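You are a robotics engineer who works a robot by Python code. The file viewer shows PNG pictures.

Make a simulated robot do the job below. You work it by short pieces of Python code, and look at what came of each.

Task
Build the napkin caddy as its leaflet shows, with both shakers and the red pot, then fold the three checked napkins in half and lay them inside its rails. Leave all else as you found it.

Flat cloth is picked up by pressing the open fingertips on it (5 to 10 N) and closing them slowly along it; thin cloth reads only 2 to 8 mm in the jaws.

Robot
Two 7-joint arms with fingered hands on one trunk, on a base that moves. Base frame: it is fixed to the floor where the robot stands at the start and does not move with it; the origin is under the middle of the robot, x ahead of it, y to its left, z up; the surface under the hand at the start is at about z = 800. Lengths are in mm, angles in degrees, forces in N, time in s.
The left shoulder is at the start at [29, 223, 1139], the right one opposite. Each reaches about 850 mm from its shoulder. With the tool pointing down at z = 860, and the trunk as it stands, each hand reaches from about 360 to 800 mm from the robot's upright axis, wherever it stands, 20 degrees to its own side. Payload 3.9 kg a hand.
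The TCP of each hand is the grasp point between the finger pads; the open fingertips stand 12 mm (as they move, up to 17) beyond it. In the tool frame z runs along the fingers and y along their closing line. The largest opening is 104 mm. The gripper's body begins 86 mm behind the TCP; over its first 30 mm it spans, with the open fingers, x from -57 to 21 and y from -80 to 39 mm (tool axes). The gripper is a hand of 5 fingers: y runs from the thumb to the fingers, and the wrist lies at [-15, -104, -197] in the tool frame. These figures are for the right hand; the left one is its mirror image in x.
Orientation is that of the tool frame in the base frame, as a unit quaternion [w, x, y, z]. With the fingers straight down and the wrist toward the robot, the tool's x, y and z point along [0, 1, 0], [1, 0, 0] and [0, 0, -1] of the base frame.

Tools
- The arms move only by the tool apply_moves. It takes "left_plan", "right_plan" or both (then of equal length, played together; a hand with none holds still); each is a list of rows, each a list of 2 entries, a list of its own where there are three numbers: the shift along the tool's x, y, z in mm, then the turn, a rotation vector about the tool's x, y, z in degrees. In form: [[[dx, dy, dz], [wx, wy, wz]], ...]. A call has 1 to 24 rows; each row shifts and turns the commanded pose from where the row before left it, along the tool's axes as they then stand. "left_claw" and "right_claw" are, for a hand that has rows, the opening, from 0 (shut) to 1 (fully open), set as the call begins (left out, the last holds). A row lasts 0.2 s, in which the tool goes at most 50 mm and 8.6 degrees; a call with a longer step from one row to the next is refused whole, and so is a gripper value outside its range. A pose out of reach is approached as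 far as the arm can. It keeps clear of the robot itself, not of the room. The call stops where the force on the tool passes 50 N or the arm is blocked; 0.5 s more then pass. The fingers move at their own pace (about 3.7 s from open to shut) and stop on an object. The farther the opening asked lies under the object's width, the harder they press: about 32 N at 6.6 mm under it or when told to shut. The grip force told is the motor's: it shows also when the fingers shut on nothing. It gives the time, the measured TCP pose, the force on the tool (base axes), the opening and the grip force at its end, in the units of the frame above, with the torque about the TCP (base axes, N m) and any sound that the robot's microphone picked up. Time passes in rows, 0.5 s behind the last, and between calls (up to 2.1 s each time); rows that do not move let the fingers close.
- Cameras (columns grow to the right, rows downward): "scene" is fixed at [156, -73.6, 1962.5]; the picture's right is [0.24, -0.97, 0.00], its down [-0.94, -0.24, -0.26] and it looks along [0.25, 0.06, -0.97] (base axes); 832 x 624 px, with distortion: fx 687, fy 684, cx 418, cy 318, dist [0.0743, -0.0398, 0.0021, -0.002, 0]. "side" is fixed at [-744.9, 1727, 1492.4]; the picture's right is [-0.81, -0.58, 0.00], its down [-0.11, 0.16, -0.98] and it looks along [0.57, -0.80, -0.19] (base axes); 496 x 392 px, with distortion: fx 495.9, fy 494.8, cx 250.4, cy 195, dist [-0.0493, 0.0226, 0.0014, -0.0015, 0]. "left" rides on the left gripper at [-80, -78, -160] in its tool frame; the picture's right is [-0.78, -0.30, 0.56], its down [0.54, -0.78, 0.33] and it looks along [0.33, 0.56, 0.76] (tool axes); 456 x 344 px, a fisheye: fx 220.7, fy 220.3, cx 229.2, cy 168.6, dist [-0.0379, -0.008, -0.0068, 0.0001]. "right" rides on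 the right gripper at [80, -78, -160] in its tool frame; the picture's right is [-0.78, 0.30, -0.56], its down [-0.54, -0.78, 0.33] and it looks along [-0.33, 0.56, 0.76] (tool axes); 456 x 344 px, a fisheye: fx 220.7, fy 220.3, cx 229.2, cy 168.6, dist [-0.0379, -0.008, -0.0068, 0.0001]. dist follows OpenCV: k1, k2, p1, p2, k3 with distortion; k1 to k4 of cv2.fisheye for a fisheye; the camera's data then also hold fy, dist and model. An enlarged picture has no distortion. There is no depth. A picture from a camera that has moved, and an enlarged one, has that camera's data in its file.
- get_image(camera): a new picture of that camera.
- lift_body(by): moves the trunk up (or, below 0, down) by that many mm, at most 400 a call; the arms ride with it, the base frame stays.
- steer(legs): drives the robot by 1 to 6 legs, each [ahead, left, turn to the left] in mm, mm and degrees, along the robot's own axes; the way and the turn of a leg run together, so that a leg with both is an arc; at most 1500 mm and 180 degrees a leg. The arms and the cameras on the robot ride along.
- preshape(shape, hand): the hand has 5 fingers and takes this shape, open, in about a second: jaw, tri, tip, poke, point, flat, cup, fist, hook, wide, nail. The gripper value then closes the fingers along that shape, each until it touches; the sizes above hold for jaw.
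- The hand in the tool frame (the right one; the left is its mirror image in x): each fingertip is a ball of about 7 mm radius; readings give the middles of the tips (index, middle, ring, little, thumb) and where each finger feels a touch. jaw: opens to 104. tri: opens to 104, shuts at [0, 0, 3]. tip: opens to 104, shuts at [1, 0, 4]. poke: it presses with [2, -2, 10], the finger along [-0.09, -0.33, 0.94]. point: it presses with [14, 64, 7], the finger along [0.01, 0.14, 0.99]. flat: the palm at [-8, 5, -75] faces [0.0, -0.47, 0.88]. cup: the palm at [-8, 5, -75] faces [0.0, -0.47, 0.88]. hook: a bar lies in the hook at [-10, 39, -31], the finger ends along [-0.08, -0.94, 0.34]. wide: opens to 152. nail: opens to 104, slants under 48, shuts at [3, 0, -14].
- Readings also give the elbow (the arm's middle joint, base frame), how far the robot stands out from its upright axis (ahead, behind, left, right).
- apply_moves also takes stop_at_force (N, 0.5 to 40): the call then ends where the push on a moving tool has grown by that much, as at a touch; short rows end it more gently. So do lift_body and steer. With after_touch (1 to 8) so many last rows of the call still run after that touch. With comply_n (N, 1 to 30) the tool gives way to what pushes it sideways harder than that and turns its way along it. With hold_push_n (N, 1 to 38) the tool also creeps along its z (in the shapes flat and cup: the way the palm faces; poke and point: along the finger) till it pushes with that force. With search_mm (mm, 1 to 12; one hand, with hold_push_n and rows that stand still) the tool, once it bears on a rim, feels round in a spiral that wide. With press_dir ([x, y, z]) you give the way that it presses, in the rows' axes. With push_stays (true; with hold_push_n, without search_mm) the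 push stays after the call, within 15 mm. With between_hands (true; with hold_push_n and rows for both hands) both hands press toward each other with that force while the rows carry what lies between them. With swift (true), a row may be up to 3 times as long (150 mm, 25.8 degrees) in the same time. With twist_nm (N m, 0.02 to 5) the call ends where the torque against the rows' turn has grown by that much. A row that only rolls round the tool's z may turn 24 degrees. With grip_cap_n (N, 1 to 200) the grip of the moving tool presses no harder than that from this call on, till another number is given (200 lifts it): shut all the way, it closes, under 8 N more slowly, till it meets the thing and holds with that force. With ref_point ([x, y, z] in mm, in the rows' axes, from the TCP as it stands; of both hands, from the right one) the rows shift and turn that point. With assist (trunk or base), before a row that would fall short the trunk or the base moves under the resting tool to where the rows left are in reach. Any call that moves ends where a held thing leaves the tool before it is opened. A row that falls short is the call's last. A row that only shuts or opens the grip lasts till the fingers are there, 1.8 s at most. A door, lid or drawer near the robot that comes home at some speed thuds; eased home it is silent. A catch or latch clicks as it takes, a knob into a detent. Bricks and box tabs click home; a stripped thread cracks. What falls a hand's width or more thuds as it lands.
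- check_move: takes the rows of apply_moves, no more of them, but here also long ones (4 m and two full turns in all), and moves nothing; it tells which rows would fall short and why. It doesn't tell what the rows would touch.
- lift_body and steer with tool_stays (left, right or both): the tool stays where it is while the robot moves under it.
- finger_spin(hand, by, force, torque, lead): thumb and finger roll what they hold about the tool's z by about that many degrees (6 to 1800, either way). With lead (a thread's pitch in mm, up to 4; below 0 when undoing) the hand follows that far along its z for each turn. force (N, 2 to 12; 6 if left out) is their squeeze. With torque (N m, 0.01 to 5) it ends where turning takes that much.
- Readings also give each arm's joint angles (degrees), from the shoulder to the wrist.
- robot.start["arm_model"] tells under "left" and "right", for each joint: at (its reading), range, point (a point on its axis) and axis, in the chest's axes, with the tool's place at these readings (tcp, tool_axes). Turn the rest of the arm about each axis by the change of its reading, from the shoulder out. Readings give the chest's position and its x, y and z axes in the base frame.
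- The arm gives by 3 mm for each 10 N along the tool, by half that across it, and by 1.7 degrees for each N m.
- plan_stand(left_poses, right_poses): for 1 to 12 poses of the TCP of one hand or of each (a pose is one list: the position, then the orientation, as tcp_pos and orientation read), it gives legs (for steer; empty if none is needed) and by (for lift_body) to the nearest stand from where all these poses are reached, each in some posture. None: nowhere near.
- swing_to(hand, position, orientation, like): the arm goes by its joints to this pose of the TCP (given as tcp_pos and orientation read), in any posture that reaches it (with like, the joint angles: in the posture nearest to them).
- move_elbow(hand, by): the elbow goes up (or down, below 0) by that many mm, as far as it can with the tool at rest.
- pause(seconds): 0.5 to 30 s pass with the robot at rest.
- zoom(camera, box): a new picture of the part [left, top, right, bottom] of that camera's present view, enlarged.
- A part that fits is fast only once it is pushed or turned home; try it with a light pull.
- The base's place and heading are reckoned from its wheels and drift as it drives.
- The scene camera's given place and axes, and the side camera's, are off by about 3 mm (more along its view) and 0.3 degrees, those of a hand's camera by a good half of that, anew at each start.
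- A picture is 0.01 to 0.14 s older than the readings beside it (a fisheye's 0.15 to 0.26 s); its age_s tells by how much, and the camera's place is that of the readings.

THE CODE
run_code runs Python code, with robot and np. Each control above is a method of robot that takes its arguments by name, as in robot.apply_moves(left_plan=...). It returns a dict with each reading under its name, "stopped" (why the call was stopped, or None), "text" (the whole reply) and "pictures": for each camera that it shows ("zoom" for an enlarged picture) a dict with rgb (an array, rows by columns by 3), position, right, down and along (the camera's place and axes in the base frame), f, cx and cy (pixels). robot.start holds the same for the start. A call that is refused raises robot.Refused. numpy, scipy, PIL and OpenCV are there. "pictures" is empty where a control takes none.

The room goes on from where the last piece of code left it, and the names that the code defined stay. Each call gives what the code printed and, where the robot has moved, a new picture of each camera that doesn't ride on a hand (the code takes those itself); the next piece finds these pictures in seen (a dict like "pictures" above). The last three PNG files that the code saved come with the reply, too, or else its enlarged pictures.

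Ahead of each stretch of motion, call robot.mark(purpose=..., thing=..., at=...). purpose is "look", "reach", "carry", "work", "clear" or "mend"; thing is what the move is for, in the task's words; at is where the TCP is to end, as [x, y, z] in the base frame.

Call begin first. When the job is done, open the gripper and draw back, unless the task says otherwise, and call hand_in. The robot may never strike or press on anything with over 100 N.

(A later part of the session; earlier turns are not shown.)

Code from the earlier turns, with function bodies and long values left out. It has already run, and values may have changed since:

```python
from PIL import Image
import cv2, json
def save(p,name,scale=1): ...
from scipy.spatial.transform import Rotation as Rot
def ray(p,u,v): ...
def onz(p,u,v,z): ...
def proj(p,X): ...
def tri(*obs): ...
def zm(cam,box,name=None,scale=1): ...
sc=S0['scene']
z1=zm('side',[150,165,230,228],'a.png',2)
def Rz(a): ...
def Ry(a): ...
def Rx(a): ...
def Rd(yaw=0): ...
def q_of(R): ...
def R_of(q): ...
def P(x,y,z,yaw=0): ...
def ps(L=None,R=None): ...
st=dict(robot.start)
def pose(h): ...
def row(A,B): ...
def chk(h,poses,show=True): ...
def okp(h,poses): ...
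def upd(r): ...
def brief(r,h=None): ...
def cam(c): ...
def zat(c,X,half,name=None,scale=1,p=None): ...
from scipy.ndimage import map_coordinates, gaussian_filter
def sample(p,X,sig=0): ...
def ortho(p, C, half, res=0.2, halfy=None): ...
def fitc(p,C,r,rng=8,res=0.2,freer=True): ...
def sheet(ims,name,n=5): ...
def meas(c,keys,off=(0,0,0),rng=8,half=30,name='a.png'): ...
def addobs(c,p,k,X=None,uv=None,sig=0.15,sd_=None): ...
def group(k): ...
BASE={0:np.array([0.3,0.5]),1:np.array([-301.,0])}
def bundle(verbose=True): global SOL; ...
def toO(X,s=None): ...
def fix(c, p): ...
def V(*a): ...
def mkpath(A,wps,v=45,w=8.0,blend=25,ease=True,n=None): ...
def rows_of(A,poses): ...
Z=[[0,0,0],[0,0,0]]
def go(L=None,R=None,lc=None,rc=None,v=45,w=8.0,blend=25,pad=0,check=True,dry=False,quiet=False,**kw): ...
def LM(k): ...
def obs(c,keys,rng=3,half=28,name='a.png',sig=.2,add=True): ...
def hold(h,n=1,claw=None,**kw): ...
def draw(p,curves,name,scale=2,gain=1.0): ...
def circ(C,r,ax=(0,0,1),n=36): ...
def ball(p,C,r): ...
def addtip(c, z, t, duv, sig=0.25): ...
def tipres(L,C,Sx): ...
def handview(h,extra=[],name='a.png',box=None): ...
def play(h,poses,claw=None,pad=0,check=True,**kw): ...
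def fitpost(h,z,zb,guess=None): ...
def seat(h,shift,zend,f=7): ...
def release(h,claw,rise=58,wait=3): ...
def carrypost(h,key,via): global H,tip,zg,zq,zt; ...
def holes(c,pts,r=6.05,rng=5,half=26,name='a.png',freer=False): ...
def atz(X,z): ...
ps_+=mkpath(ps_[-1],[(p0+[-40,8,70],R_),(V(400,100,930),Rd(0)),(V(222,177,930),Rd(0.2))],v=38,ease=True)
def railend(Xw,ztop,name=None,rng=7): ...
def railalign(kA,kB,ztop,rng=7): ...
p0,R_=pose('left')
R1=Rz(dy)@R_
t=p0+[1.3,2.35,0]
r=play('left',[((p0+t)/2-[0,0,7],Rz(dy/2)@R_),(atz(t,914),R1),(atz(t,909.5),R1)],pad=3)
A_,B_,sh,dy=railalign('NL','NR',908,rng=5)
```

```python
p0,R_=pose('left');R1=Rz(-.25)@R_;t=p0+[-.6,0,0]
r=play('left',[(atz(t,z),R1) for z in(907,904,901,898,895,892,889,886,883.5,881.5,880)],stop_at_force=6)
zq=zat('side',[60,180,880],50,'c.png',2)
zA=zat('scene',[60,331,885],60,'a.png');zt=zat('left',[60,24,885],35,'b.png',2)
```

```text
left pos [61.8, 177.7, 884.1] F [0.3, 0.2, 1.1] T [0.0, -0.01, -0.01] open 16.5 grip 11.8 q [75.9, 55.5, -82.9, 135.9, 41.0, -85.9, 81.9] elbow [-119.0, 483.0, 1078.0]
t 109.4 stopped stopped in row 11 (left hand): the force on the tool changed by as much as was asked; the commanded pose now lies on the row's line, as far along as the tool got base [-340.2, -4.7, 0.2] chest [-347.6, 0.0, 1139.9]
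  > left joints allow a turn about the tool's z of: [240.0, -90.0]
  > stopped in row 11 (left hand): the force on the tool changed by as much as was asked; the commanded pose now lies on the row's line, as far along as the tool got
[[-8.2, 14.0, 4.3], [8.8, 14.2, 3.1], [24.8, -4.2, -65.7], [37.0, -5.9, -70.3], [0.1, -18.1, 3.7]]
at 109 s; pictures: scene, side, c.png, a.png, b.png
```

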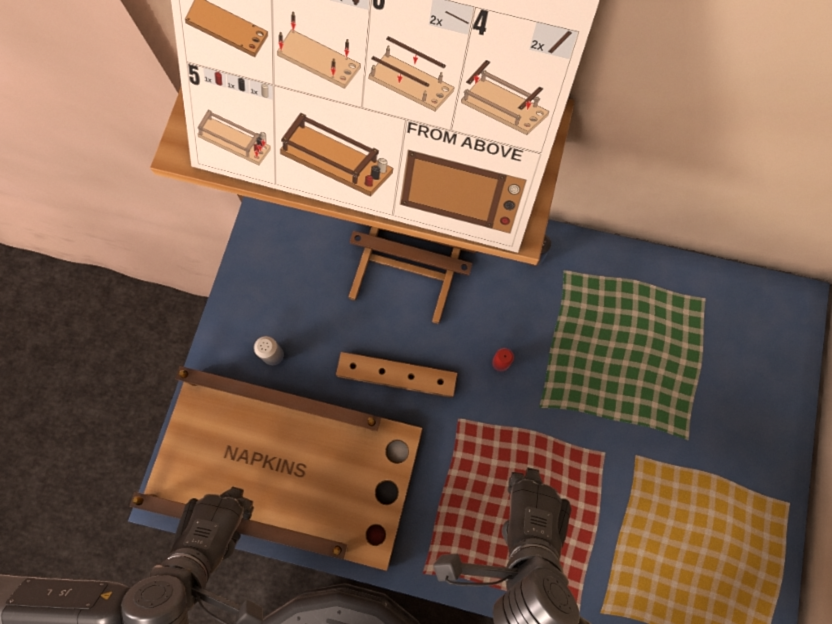

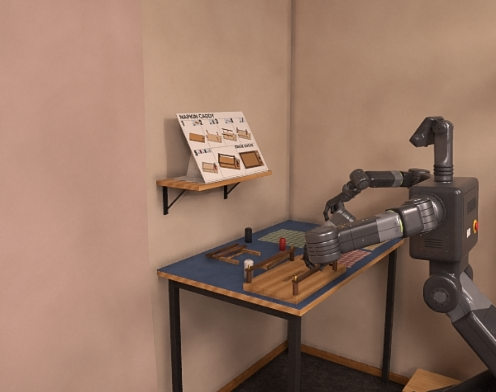

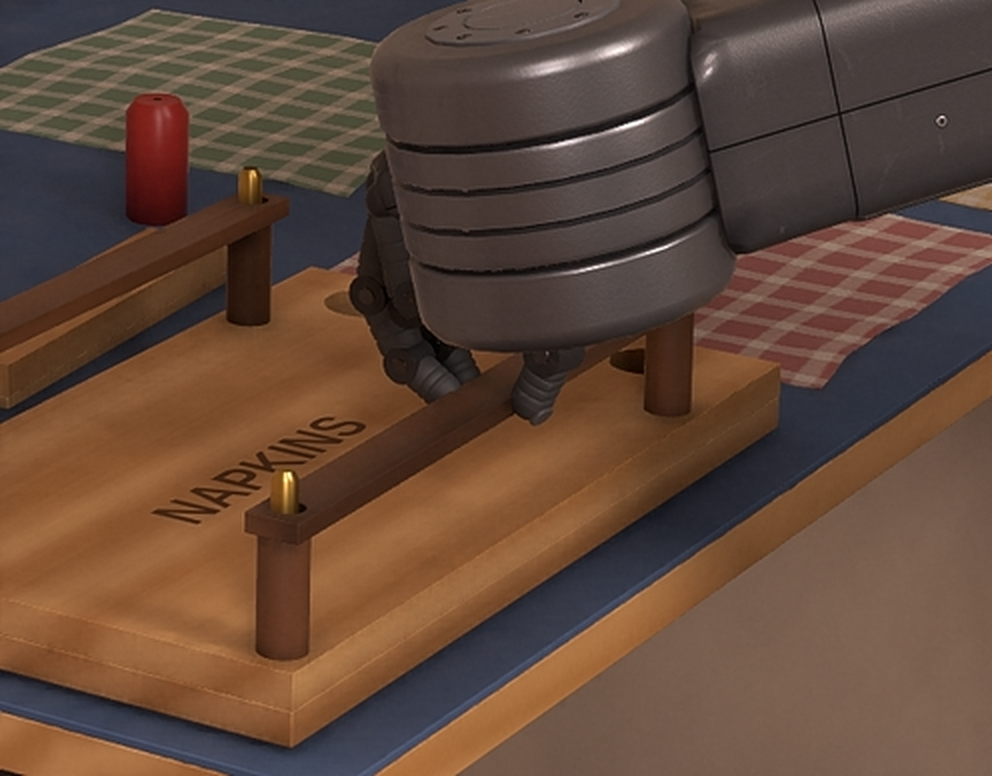

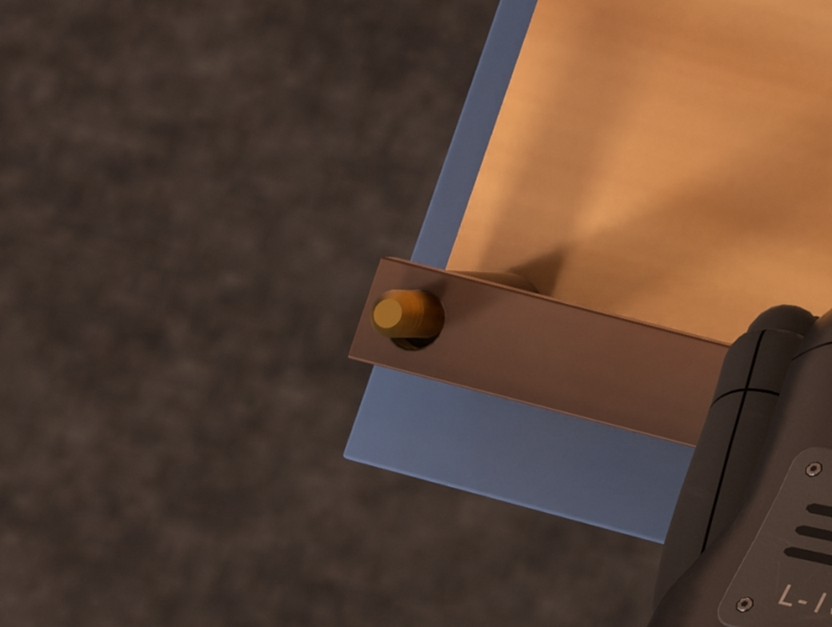

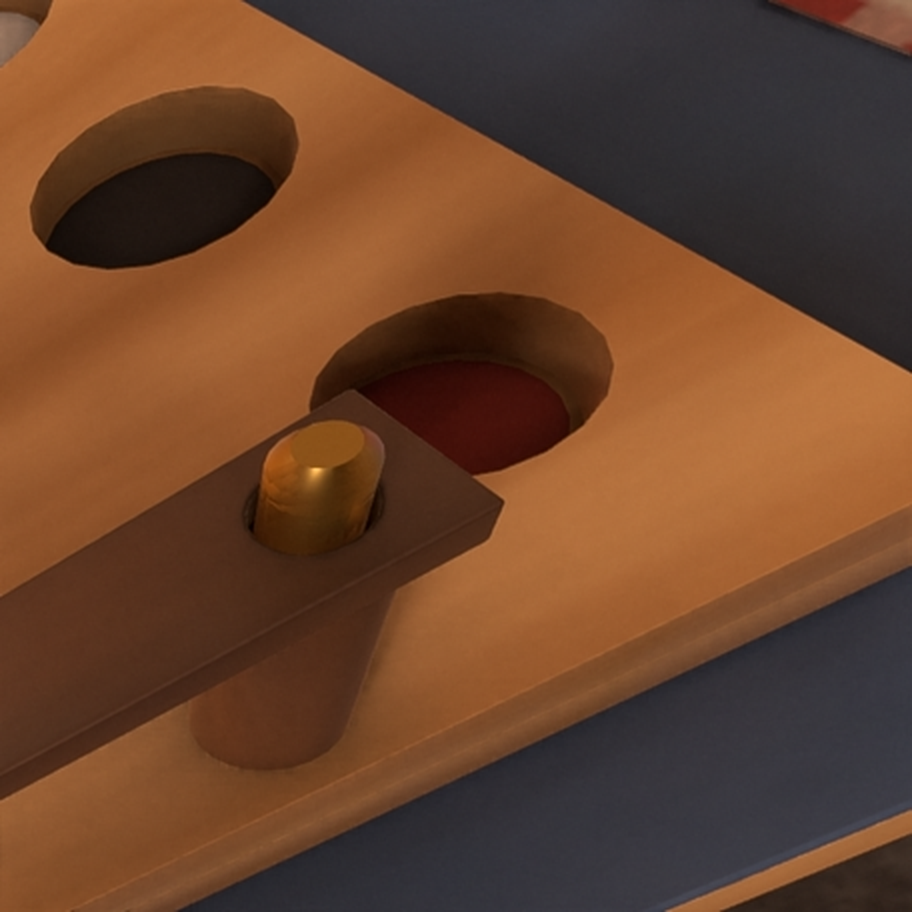

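```python
robot.mark(purpose='clear',thing='long rail',at=[62,178,925])
p0,R_=pose('left')
r=play('left',[(p0+[0,0,dz],R_) for dz in(0,0,0,10,28,42)],claw=0.27,pad=1)
AM=robot.start['arm_model']
def fk(h,q,chest=None):
    m=AM[h];pts=np.array(m['point'],float);ax=np.array(m['axis'],float);tcp=np.array(m['tcp'],float);TA=np.array(m['tool_axes'],float).T
    for i in range(7):
        Ri=Rot.from_rotvec(ax[i]/np.linalg.norm(ax[i])*(q[i]-m['at'][i]),degrees=True).as_matrix();c=pts[i].copy()
        pts[i+1:]=(pts[i+1:]-c)@Ri.T+c;ax[i+1:]=ax[i+1:]@Ri.T;tcp=Ri@(tcp-c)+c;TA=Ri@TA
    cp=np.array(chest if chest is not None else st['chest position']);CA=np.array(st['chest axes']).T
    return pts@CA.T+cp,ax@CA.T,CA@tcp+cp,CA@TA
pts,ax,tcp,TA=fk('left',[83.3,7.0,-82.1,48.5,51.5,-59.9,46.7],[-185.8,-0.4,1140.2]);print(pts,ax[5],tcp)
zq=zat('side',[450,46,1080],50);zf=fix('side',zq)
for s in(-55,55):
    for rr in(38,):
        c=circ(pts[5]+s*ax[5],rr,ax[5],n=12);print(s,c[:,2].max(),c[:,0].max(),(proj(zf,c)*2).round(0).tolist())
print(proj(zf,[pts[5]])*2)
print('shelf',tri((fix('scene',sc),151,167),(fix('side',z1),610/2,264/2)),tri((fix('scene',sc),541,260),(zf,700/2,140/2)))
print('bracket',onz(zf,250/2,410/2,1000),[ray(zf,u/2,v/2)[0]+ray(zf,u/2,v/2)[1]*(695-ray(zf,u/2,v/2)[0][0])/ray(zf,u/2,v/2)[1][0] for u,v in[(247,412),(255,370)]])
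zq=zat('side',[60,180,880],50,'c.png',2)
```

```text
left pos [61.2, 177.9, 925.5] F [0.0, -0.1, -0.3] T [0.0, -0.02, 0.02] open 27.8 grip 0.0 q [80.4, 55.5, -78.3, 137.1, 48.8, -89.9, 80.3] elbow [-114.0, 483.0, 1095.0]
t 111.8 stopped None base [-340.2, -4.7, 0.2] chest [-347.5, 0.0, 1139.9]
  > left joints allow a turn about the tool's z of: [240.0, -90.0]
[[-9.1, 21.6, 3.9], [8.1, 21.1, 4.5], [25.3, -6.5, -56.8], [35.9, -7.6, -62.2], [-0.1, -21.9, 3.2]]
[[-147.82  154.24 1137.92]
 [-148.23  223.84 1137.92]
 [ -52.45  236.35 1119.97]
 [ 174.07  246.03 1080.27]
 [ 260.    197.94 1072.56]
 [ 415.96   64.15 1065.15]
 [ 449.37   63.07 1021.54]] [-0.6  -0.67 -0.44] [521.57  45.84 868.82]
-55 1123.1106055374873 479.25830969590095 [[453.0, 317.0], [465.0, 320.0], [466.0, 345.0], [455.0, 385.0], [436.0, 428.0], [414.0, 463.0], [394.0, 480.0], [383.0, 474.0], [382.0, 449.0], [393.0, 410.0], [411.0, 368.0], [433.0, 334.0]]
55 1074.5130124742134 413.65663471608786 [[676.0, 418.0], [690.0, 423.0], [693.0, 448.0], [684.0, 487.0], [665.0, 530.0], [642.0, 564.0], [621.0, 580.0], [607.0, 574.0], [605.0, 548.0], [614.0, 509.0], [633.0, 468.0], [655.0, 435.0]]
[[536.81 448.48]]
shelf (array([ 473. ,  349.1, 1170.2]), [0.5, 0.5]) (array([ 473.8, -151.7, 1167.2]), [0.3, 0.3])
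bracket [ 766.03 -182.   1000.  ] [array([ 695.  ,  -89.83, 1022.65]), array([ 695.  ,  -96.45, 1042.39])]
at 112 s; pictures: scene, side, c.png
```

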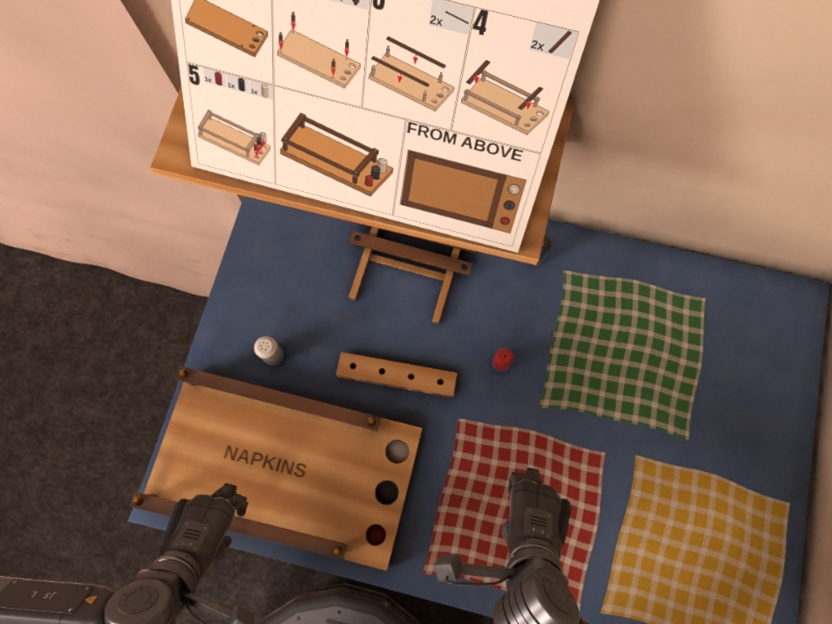

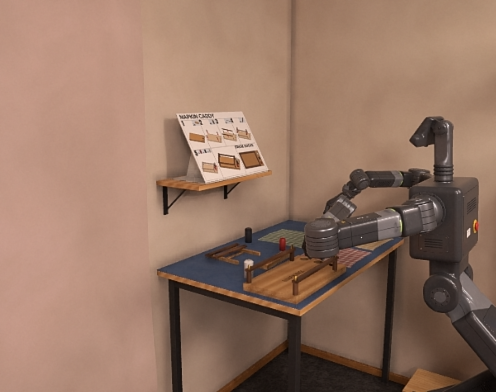

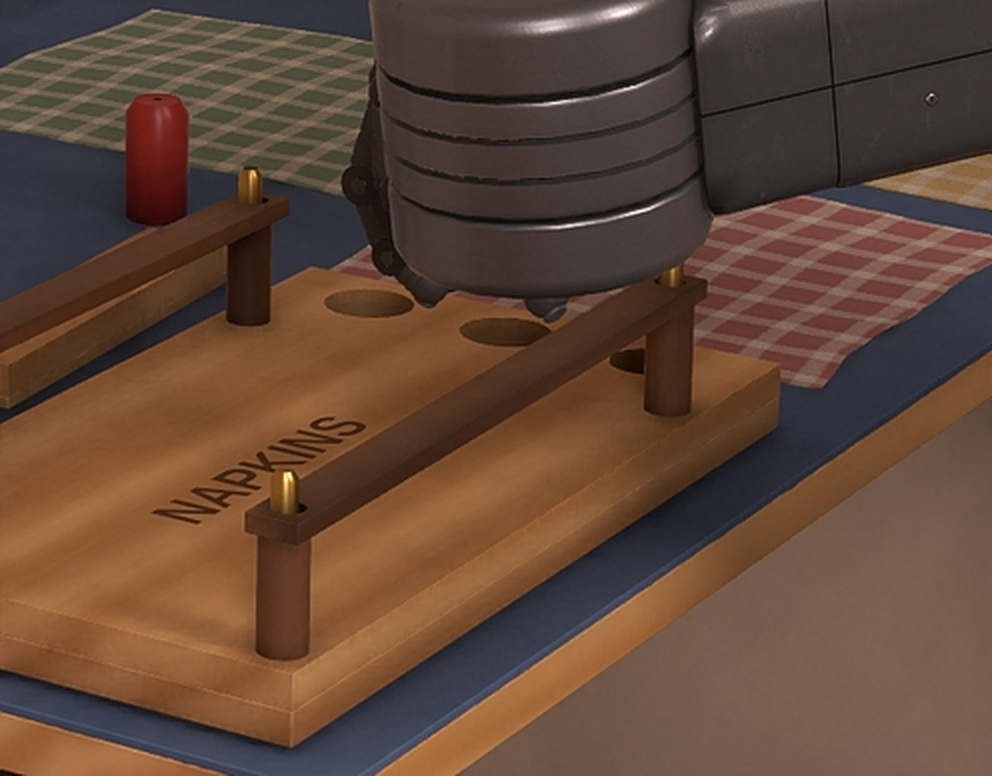

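```python
robot.mark(purpose='reach',thing='short rail',at=[566,42,823])
r=upd(robot.steer(legs=[[243,0,0]]));brief(r)
stand=4;BASE[4]=np.array(r['robot x, y, heading'][:2]);SOL['S'][4]=SOL['S'][2].copy()
a=(LM('S1l')+LM('S1r'))/2+[.8,0,0];print(a)
r=go(R=[(V(470,-90,915),Rd(-1)),(V(530,10,875),Rd(-1.9)),(V(a[0],a[1],862),Rd(-1.95))],rc=0.27,v=38,pad=3)
save(cam('right'),'b.png',2)
hl,hr,s2l=holes('right',[atz(LM(k),822.2)+[.8,0,0] for k in('S1l','S1r','S2l')],rng=7)
print('len',np.linalg.norm(hl-hr),'mid',(hl+hr)/2,'yaw',-np.degrees(np.arctan2(*(hl-hr)[:2])),st['right_fingertips'])
```

```text
left pos [309.5, 179.7, 925.0] F [0.2, 0.1, -0.2] T [-0.01, 0.0, 0.01] open 27.8 grip 0.1 q [80.4, 55.6, -78.3, 137.1, 48.9, -89.8, 80.2] elbow [132.0, 485.0, 1095.0]
right pos [430.4, -207.2, 958.7] F [-0.3, 0.0, 0.1] T [0.01, -0.03, -0.01] open 35.7 grip 0.1 q [94.2, 53.7, -86.7, 112.4, 59.2, -74.4, 62.7] elbow [152.0, -473.0, 1140.0]
t 114.2 stopped None base [-91.2, -2.4, 0.4] chest [-98.9, 0.8, 1139.9]
[566.36  42.19 823.07]
right pos [565.8, 41.1, 863.2] F [-0.4, 0.0, 0.1] T [0.02, -0.06, -0.02] open 26.4 grip 0.0 q [85.4, 0.5, -89.7, 53.5, 49.9, -65.9, 64.0] elbow [264.0, -202.0, 1090.0]
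t 117.6 stopped None base [-91.2, -2.4, 0.4] chest [-99.2, 2.5, 1140.4]
  > right joints allow a turn about the tool's z of: [40.0, -70.0]
[572.62 139.27 822.2 ] d [ 2.96 -0.52]
[559.11 -50.97 822.2 ] d [-3.96  4.45]
[616.96 137.78 822.2 ] d [ 3.24 -0.92]
len 190.72195390858573 mid [565.87  44.15 822.2 ] yaw -4.0614157036130205 [[8.5, 21.9, 4.3], [-8.4, 21.3, 4.6], [-25.0, -6.6, -54.7], [-37.0, -8.1, -61.5], [0.2, -21.4, 2.7]]
at 118 s; pictures: scene, side, b.png, a.png
```

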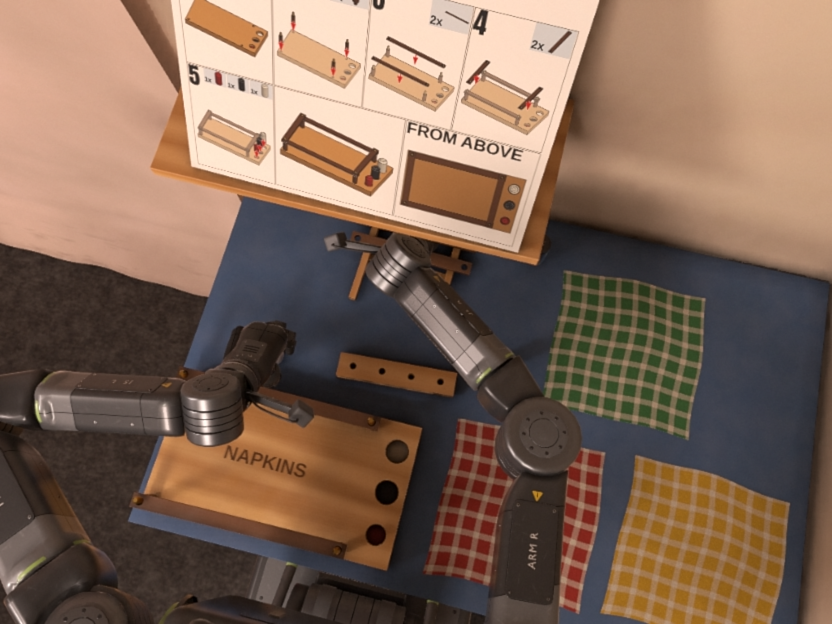

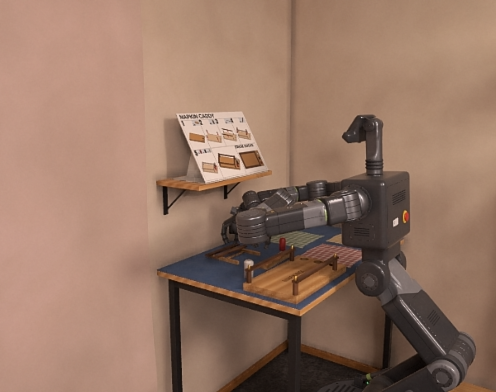

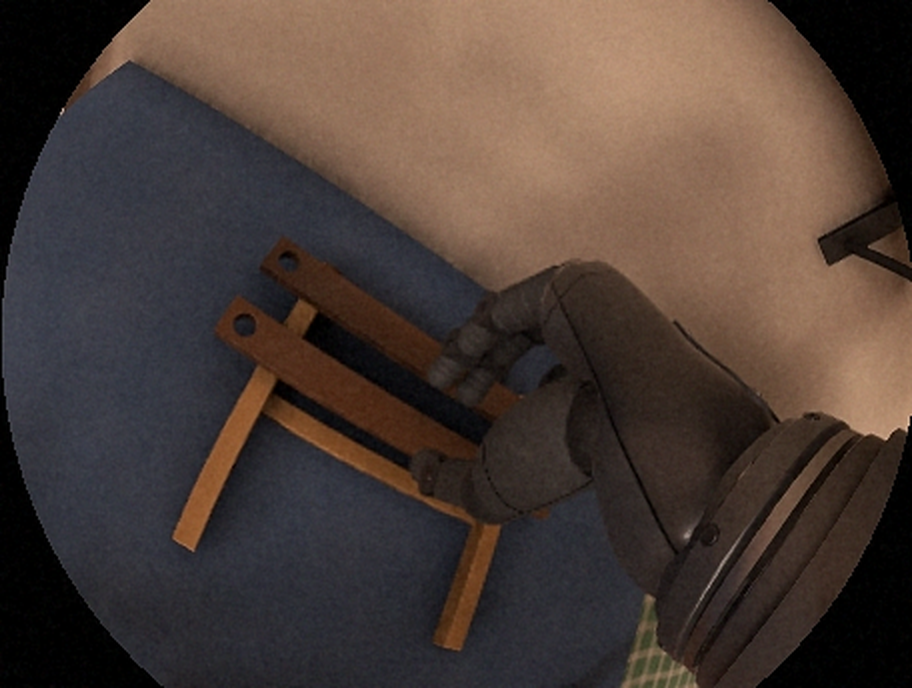

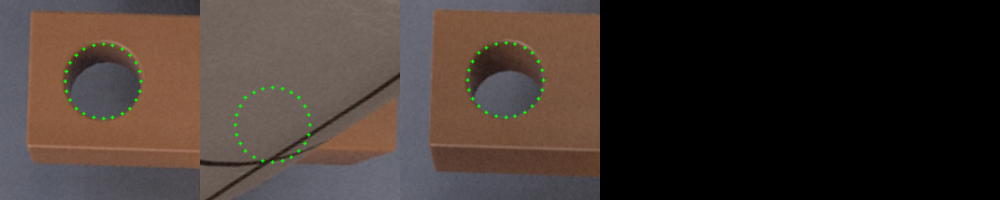

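```python
def edges(c,C,ys,xs,half=60,name='b.png',zt_=822.2):
    z=fix(c,zat(c,C,half));im=ortho(z,V(C[0],C[1],zt_),45,.1,55)
    Image.fromarray(np.clip((im/255)**.7*330,0,255).astype('uint8')).save(name);return im
im=edges('right',V(585,95,822.2),None,None)
```

```text
at 118 s; pictures: b.png
```

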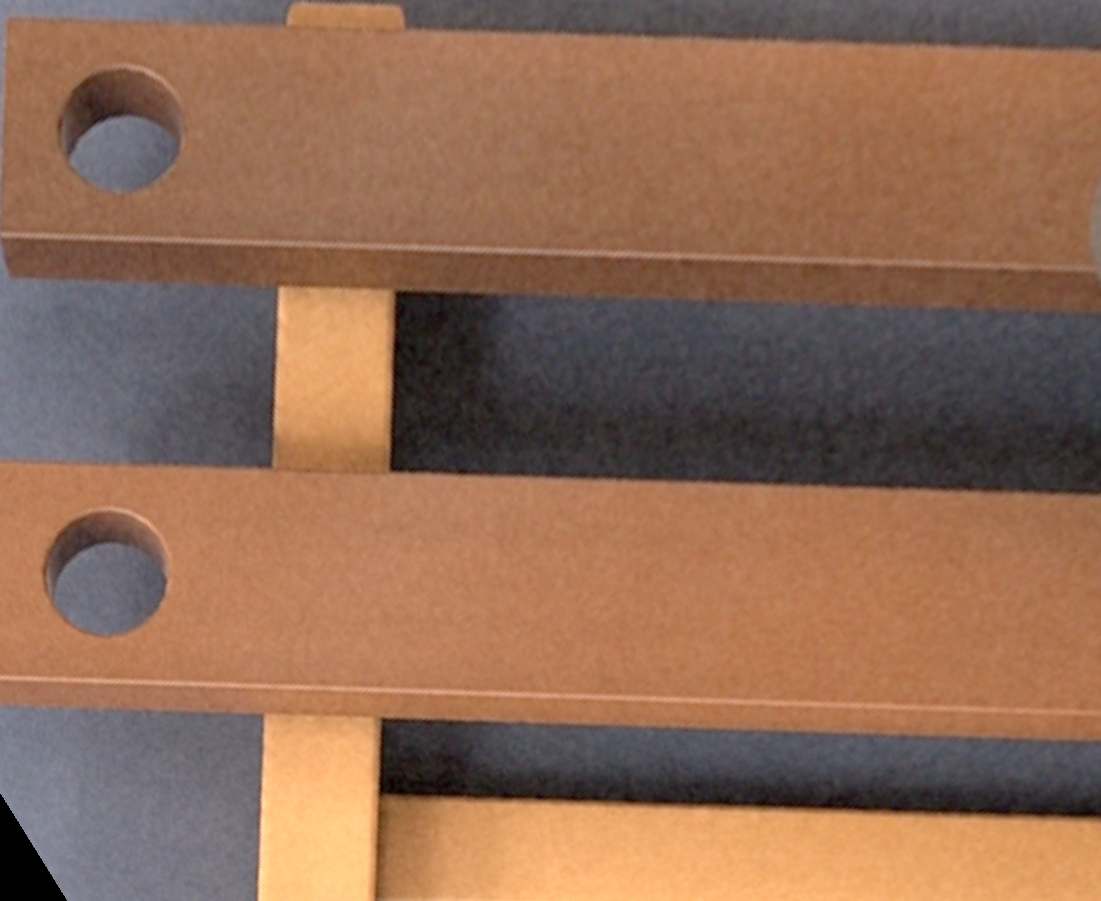

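```python
yaw=-1.75;tx,ty=566.8,41.2
r=play('right',[(V(tx,ty,z),Rd(yaw)) for z in(854,845,838,832,828,825,823.8)],stop_at_force=5,pad=1)
if r['stopped'] is None and r['right_tcp_pos'][2]<825.5:
    r=hold('right',5,0.0,grip_cap_n=12);print(r.get('right_touch'))
zt=handview('right',box=[158,160,288,290])
zq=zat('side',[566,42,830],32,'b.png',2)
```

```text
right pos [566.7, 41.7, 824.0] F [-0.5, -0.1, 0.6] T [0.03, -0.06, 0.0] open 26.4 grip 0.1 q [81.6, -0.9, -90.5, 49.8, 47.3, -62.2, 64.4] elbow [260.0, -194.0, 1068.0]
t 119.8 stopped None base [-91.2, -2.4, 0.4] chest [-99.4, 2.6, 1140.5]
  > right joints allow a turn about the tool's z of: [30.0, -60.0]
[[8.5, 21.9, 4.3], [-8.4, 21.3, 4.6], [-25.0, -6.6, -54.7], [-37.0, -8.1, -61.5], [0.2, -21.4, 2.7]]
right pos [566.8, 41.5, 823.7] F [-0.4, -0.2, 0.2] T [0.04, -0.04, 0.01] open 16.8 grip 12.1 q [81.6, -0.9, -90.5, 49.8, 47.3, -62.2, 64.4] elbow [260.0, -194.0, 1068.0]
t 121.7 stopped None base [-91.2, -2.4, 0.4] chest [-99.2, 2.6, 1140.4]
  > right joints allow a turn about the tool's z of: [30.0, -60.0]
[[9.3, 15.4, 4.2], [-8.9, 16.3, 4.3], [-25.5, -6.2, -64.1], [-36.2, -5.8, -69.2], [-0.9, -15.6, 3.3]]
[[8.3, 11.6, 3.8], [-9.1, 11.6, 3.7], None, None, [-0.1, -11.2, 3.2]]
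at 122 s; pictures: scene, side, a.png, b.png
```

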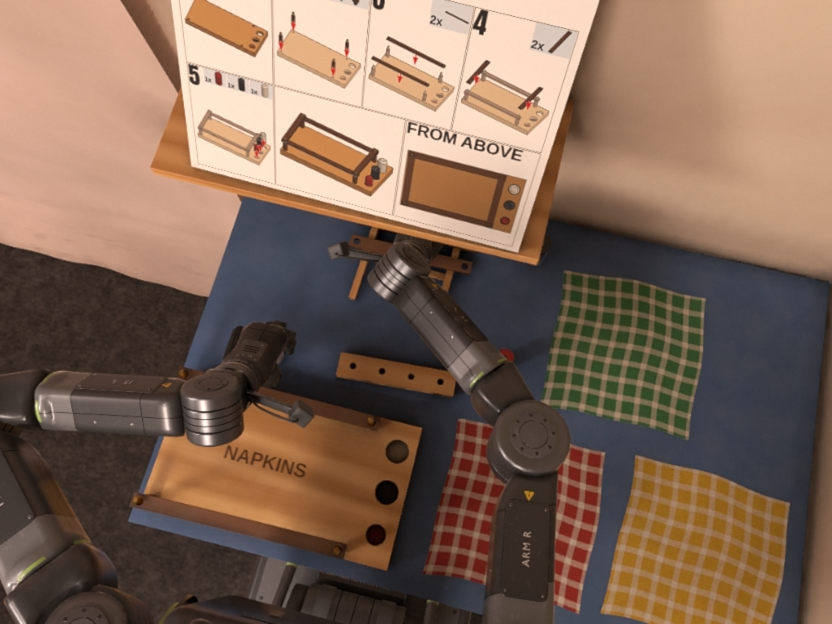

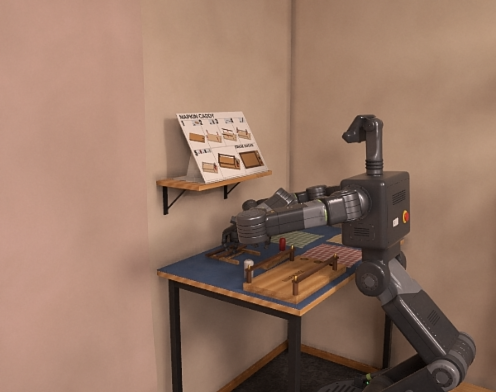

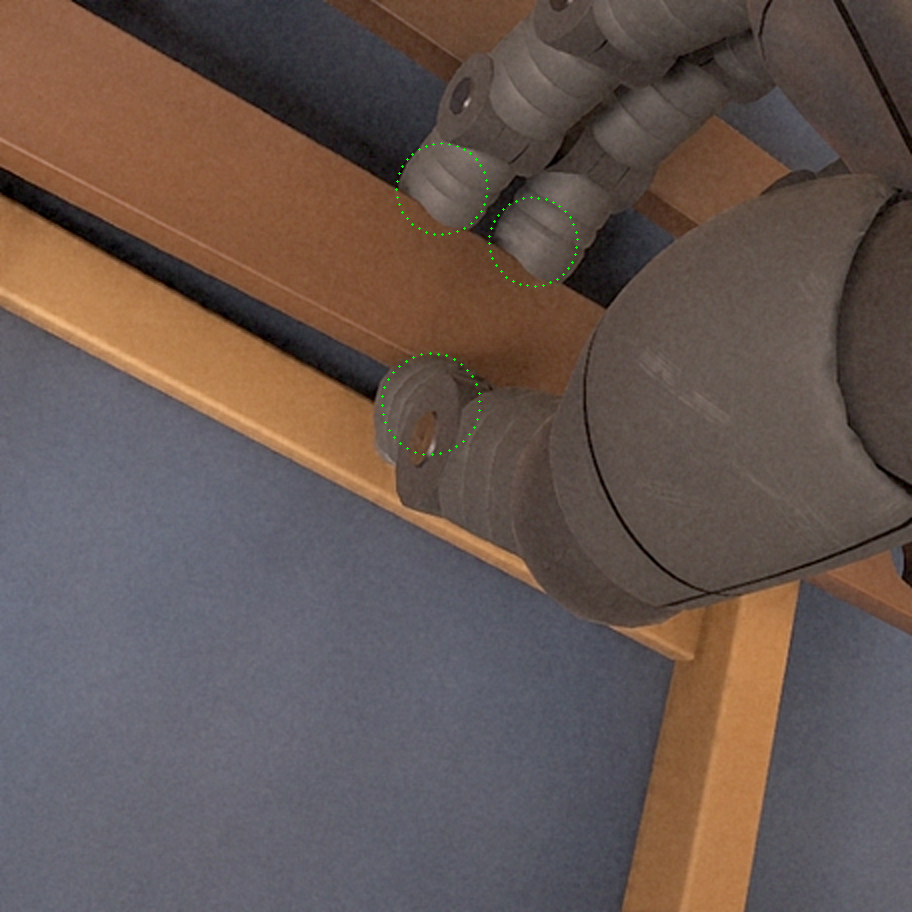

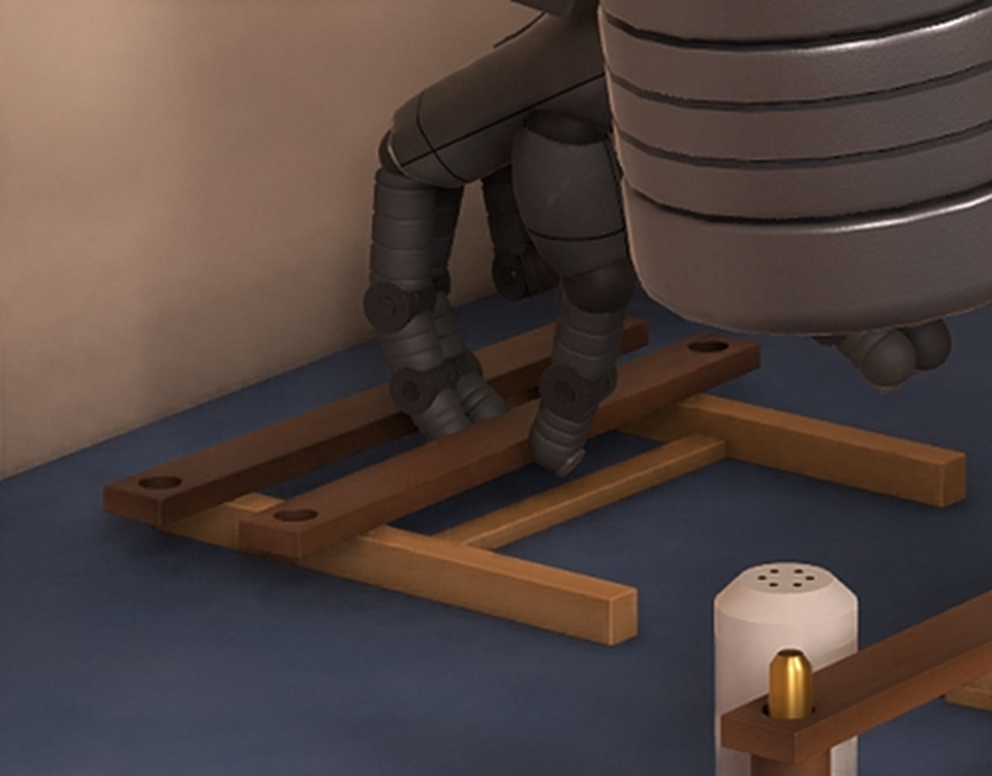

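```python
def both(Lp,Rp,lc=None,rc=None,pad=0,dry=False,check=True,**kw):
    a={}
    if Lp is not None:a['left_plan']=rows_of(pose('left'),Lp)
    if Rp is not None:a['right_plan']=rows_of(pose('right'),Rp)
    N=max(len(v) for v in a.values())+pad
    for k in a:a[k]=a[k]+[Z]*(N-len(a[k]))
    if check or dry:
        t=robot.check_move(**a)['text']
        if dry or 'would fall short' in t: print('CHECK',N,t);return None
    if lc is not None:a['left_claw']=lc
    if rc is not None:a['right_claw']=rc
    r=upd(robot.apply_moves(**a,**kw));brief(r);print(r['left_fingertips'],r['right_fingertips']);return r
p0,R_=pose('right');a=(LM('FR')+LM('NR'))/2+[3.5,-1,0];print(a)
robot.mark(purpose='carry',thing='short rail',at=[float(a[0]),float(a[1]),892])
Rp=[(p0+[0,0,dz],R_) for dz in(4,12,24)]
Rp+=mkpath(Rp[-1],[(p0+[-60,-8,58],Rd(3)),(V(400,5,928),Rd(30)),(V(a[0]+30,a[1]-5,930),Rd(86)),(V(a[0],a[1],920),Rd(90))],v=40,w=7.5,ease=True)
Lp=mkpath(pose('left'),[(V(380,270,930),Rd(0))],v=25)
r=both(Lp,Rp,pad=3)
if r: A_,B_,sh,dy=railalign('FR','NR',918,rng=8)
zq=zat('side',[160,25,890],50,'c.png',2);save(cam('right'),'b.png',2)
```

```text
[161.26  23.89 831.66]
left pos [380.5, 269.3, 930.3] F [0.2, 0.1, 0.2] T [-0.01, 0.03, 0.0] open 27.8 grip 0.1 q [79.8, 65.9, -75.2, 121.6, 55.3, -73.5, 57.8] elbow [83.0, 517.0, 1106.0]
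right pos [161.4, 23.7, 920.9] F [-0.2, 0.0, -0.1] T [0.02, -0.04, -0.01] open 16.8 grip 12.1 q [90.2, 32.9, -90.9, 135.8, 76.2, -54.1, 16.3] elbow [227.0, -381.0, 1119.0]
t 126.6 stopped None base [-91.2, -2.4, 0.4] chest [-100.1, 2.1, 1139.8]
  > left joints allow a turn about the tool's z of: [210.0, -120.0]
  > right joints allow a turn about the tool's z of: [30.0, -210.0]
[[-9.1, 21.6, 3.9], [8.1, 21.1, 4.5], [25.3, -6.5, -56.8], [35.9, -7.6, -62.2], [-0.1, -21.9, 3.2]] [[7.8, 14.8, 4.7], [-8.3, 15.8, 2.9], [-24.9, -4.0, -65.7], [-37.5, -5.4, -70.6], [-0.9, -15.6, 3.3]]
A [257.18  27.04 924.06] err [-1.18  2.95] h 92.39999999999907
B [ 61.56  17.57 916.46] err [-0.93 -6.64] h 84.79999999999961
len 196.00110759929174 shift [1.06 1.85] dyaw -2.8062486758297496 slope 2.221660528519217
at 127 s; pictures: scene, side, a.png, c.png, b.png
```

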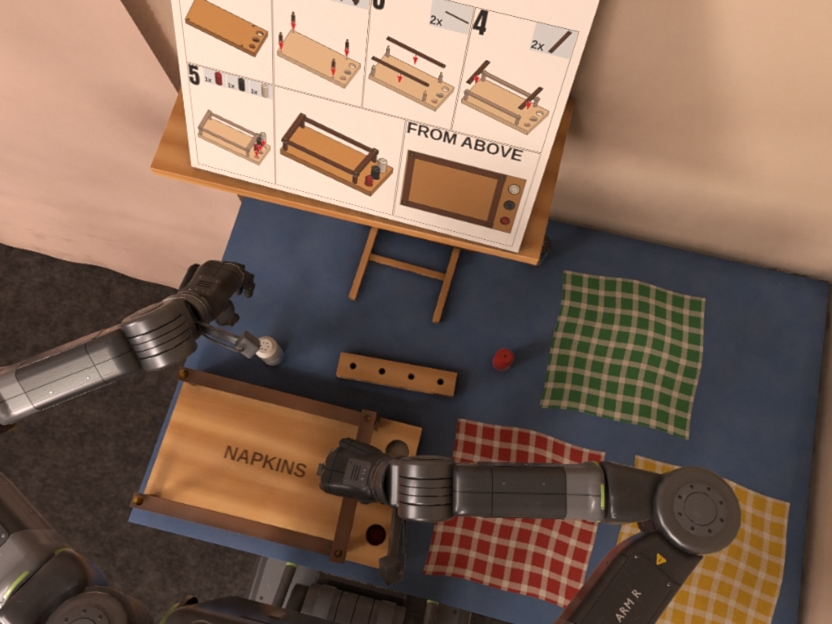

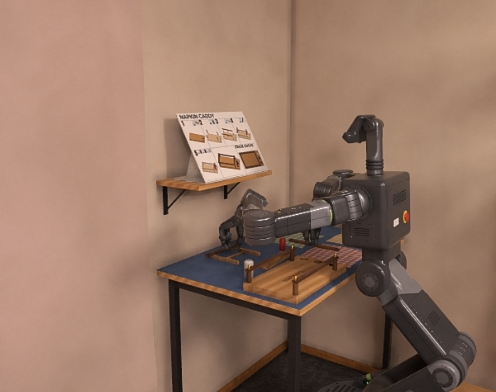

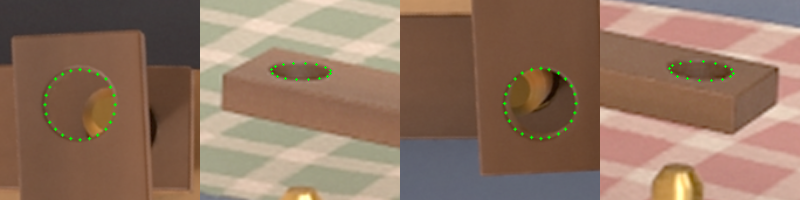

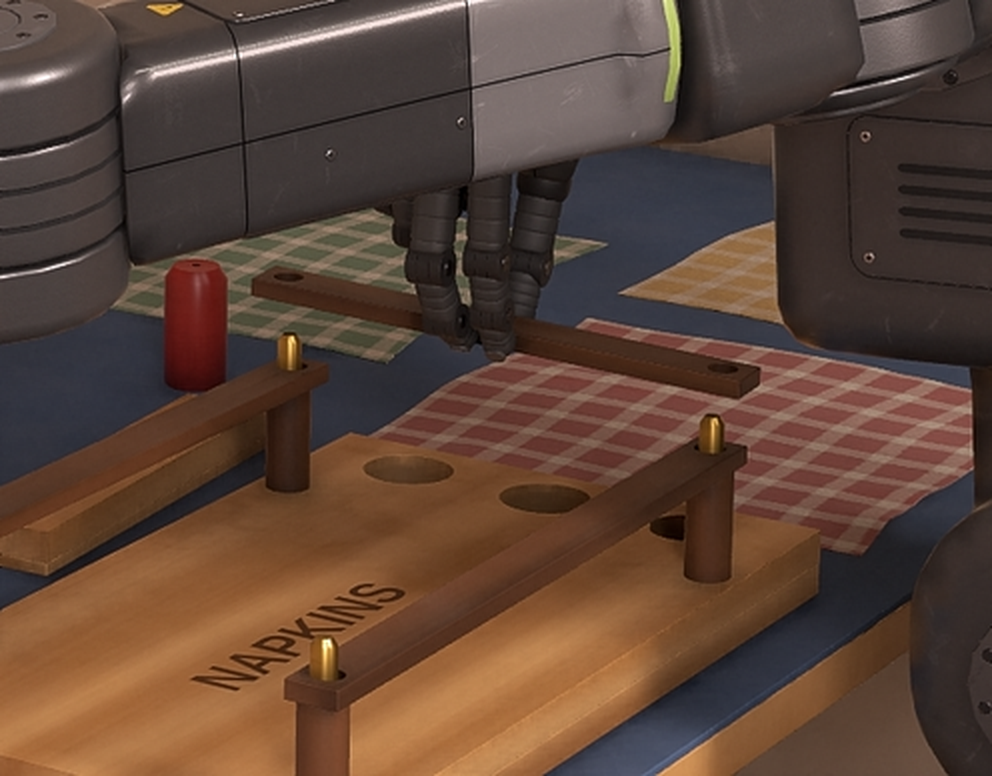

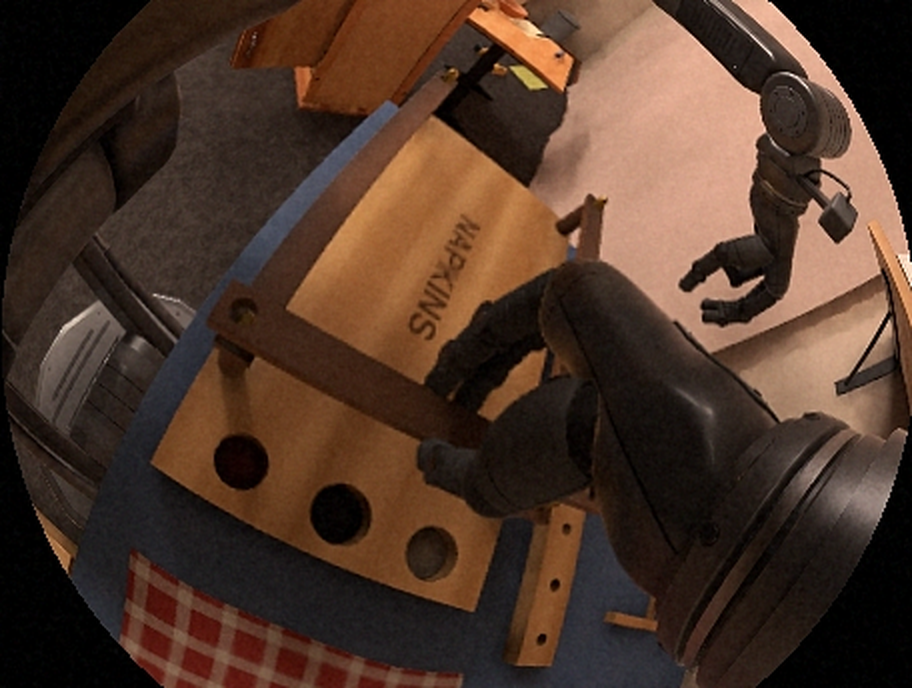

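```python
p0,R_=pose('right');dR=Rz(dy)@Ry(2.2);t=p0+np.r_[sh,0]
rv=Rot.from_matrix(dR).as_rotvec()
r=play('right',[((p0+t)/2-[0,0,4],Rot.from_rotvec(rv/2).as_matrix()@R_),(atz(t,910),dR@R_)],pad=3)
A_,B_,sh,dy=railalign('FR','NR',907.7,rng=4)
```

```text
right pos [162.3, 25.8, 909.7] F [-0.3, -0.1, -0.1] T [0.02, -0.06, -0.02] open 16.5 grip 12.3 q [88.3, 32.8, -91.7, 135.1, 73.8, -53.8, 19.5] elbow [226.0, -381.0, 1109.0]
t 127.7 stopped None base [-91.2, -2.4, 0.4] chest [-100.1, 2.1, 1139.8]
  > right joints allow a turn about the tool's z of: [40.0, -210.0]
[[7.8, 14.8, 4.7], [-8.3, 15.8, 2.9], [-24.9, -4.0, -65.7], [-37.5, -5.4, -70.6], [-0.9, -15.6, 3.3]]
A [258.12  24.45 909.36] err [-0.24  0.36] h 77.6999999999997
B [ 61.78  25.53 908.56] err [-0.72  1.32] h 76.89999999999975
len 196.35142813006811 shift [ 0.48 -0.84] dyaw 0.2806336547959347 slope 0.23344176330665609
at 128 s; pictures: scene, side, a.png
```

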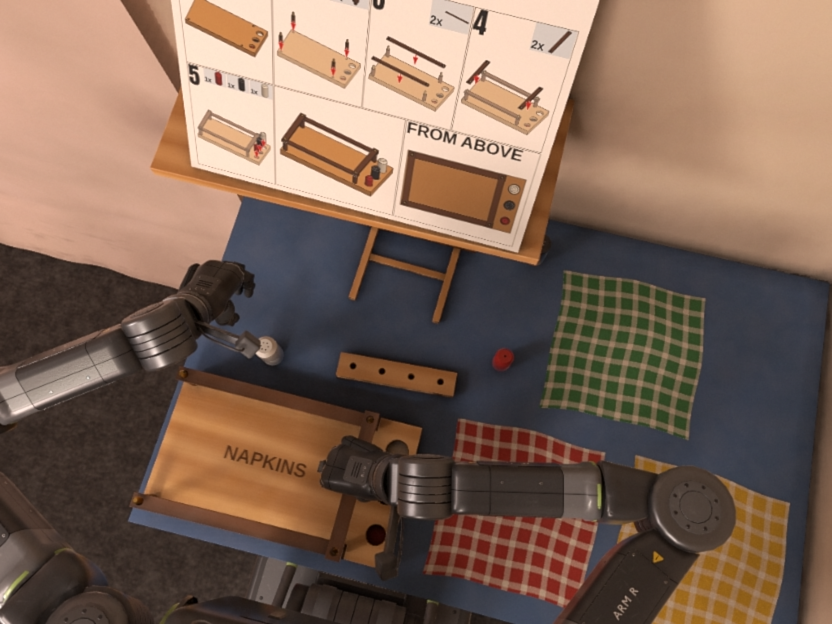

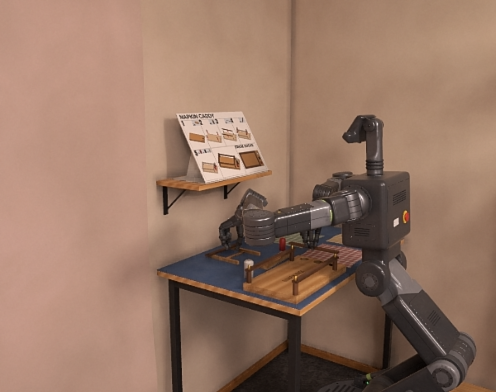

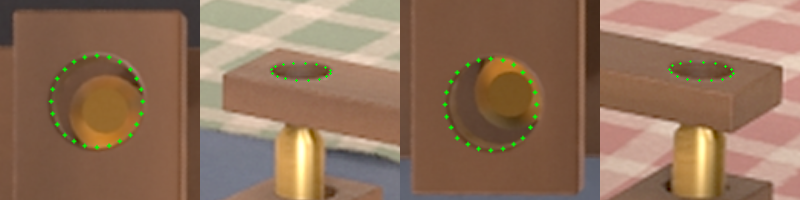

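```python
p0,R_=pose('right');R1=Rz(.2)@R_;t=p0+[.5,-.8,0]
r=play('right',[(atz(t,z),R1) for z in(907,904,901,898,895.5,893,891,889.5)],stop_at_force=6)
zq=zat('side',[160,25,880],40,'c.png',2)
```

```text
right pos [162.3, 25.2, 892.4] F [-0.1, 0.3, 1.4] T [0.03, -0.04, -0.01] open 16.8 grip 11.8 q [85.9, 33.0, -93.3, 134.7, 70.6, -53.0, 19.1] elbow [224.0, -381.0, 1097.0]
t 130.2 stopped stopped in row 8 (right hand): the force on the tool changed by as much as was asked; the commanded pose now lies on the row's line, as far along as the tool got base [-91.2, -2.4, 0.4] chest [-100.2, 2.1, 1139.7]
  > right joints allow a turn about the tool's z of: [130.0, -210.0]
  > stopped in row 8 (right hand): the force on the tool changed by as much as was asked; the commanded pose now lies on the row's line, as far along as the tool got
[[7.8, 14.8, 4.7], [-8.3, 15.8, 2.9], [-24.9, -4.0, -65.7], [-37.5, -5.4, -70.6], [0.1, -16.4, 3.2]]
at 130 s; pictures: scene, side, c.png
```

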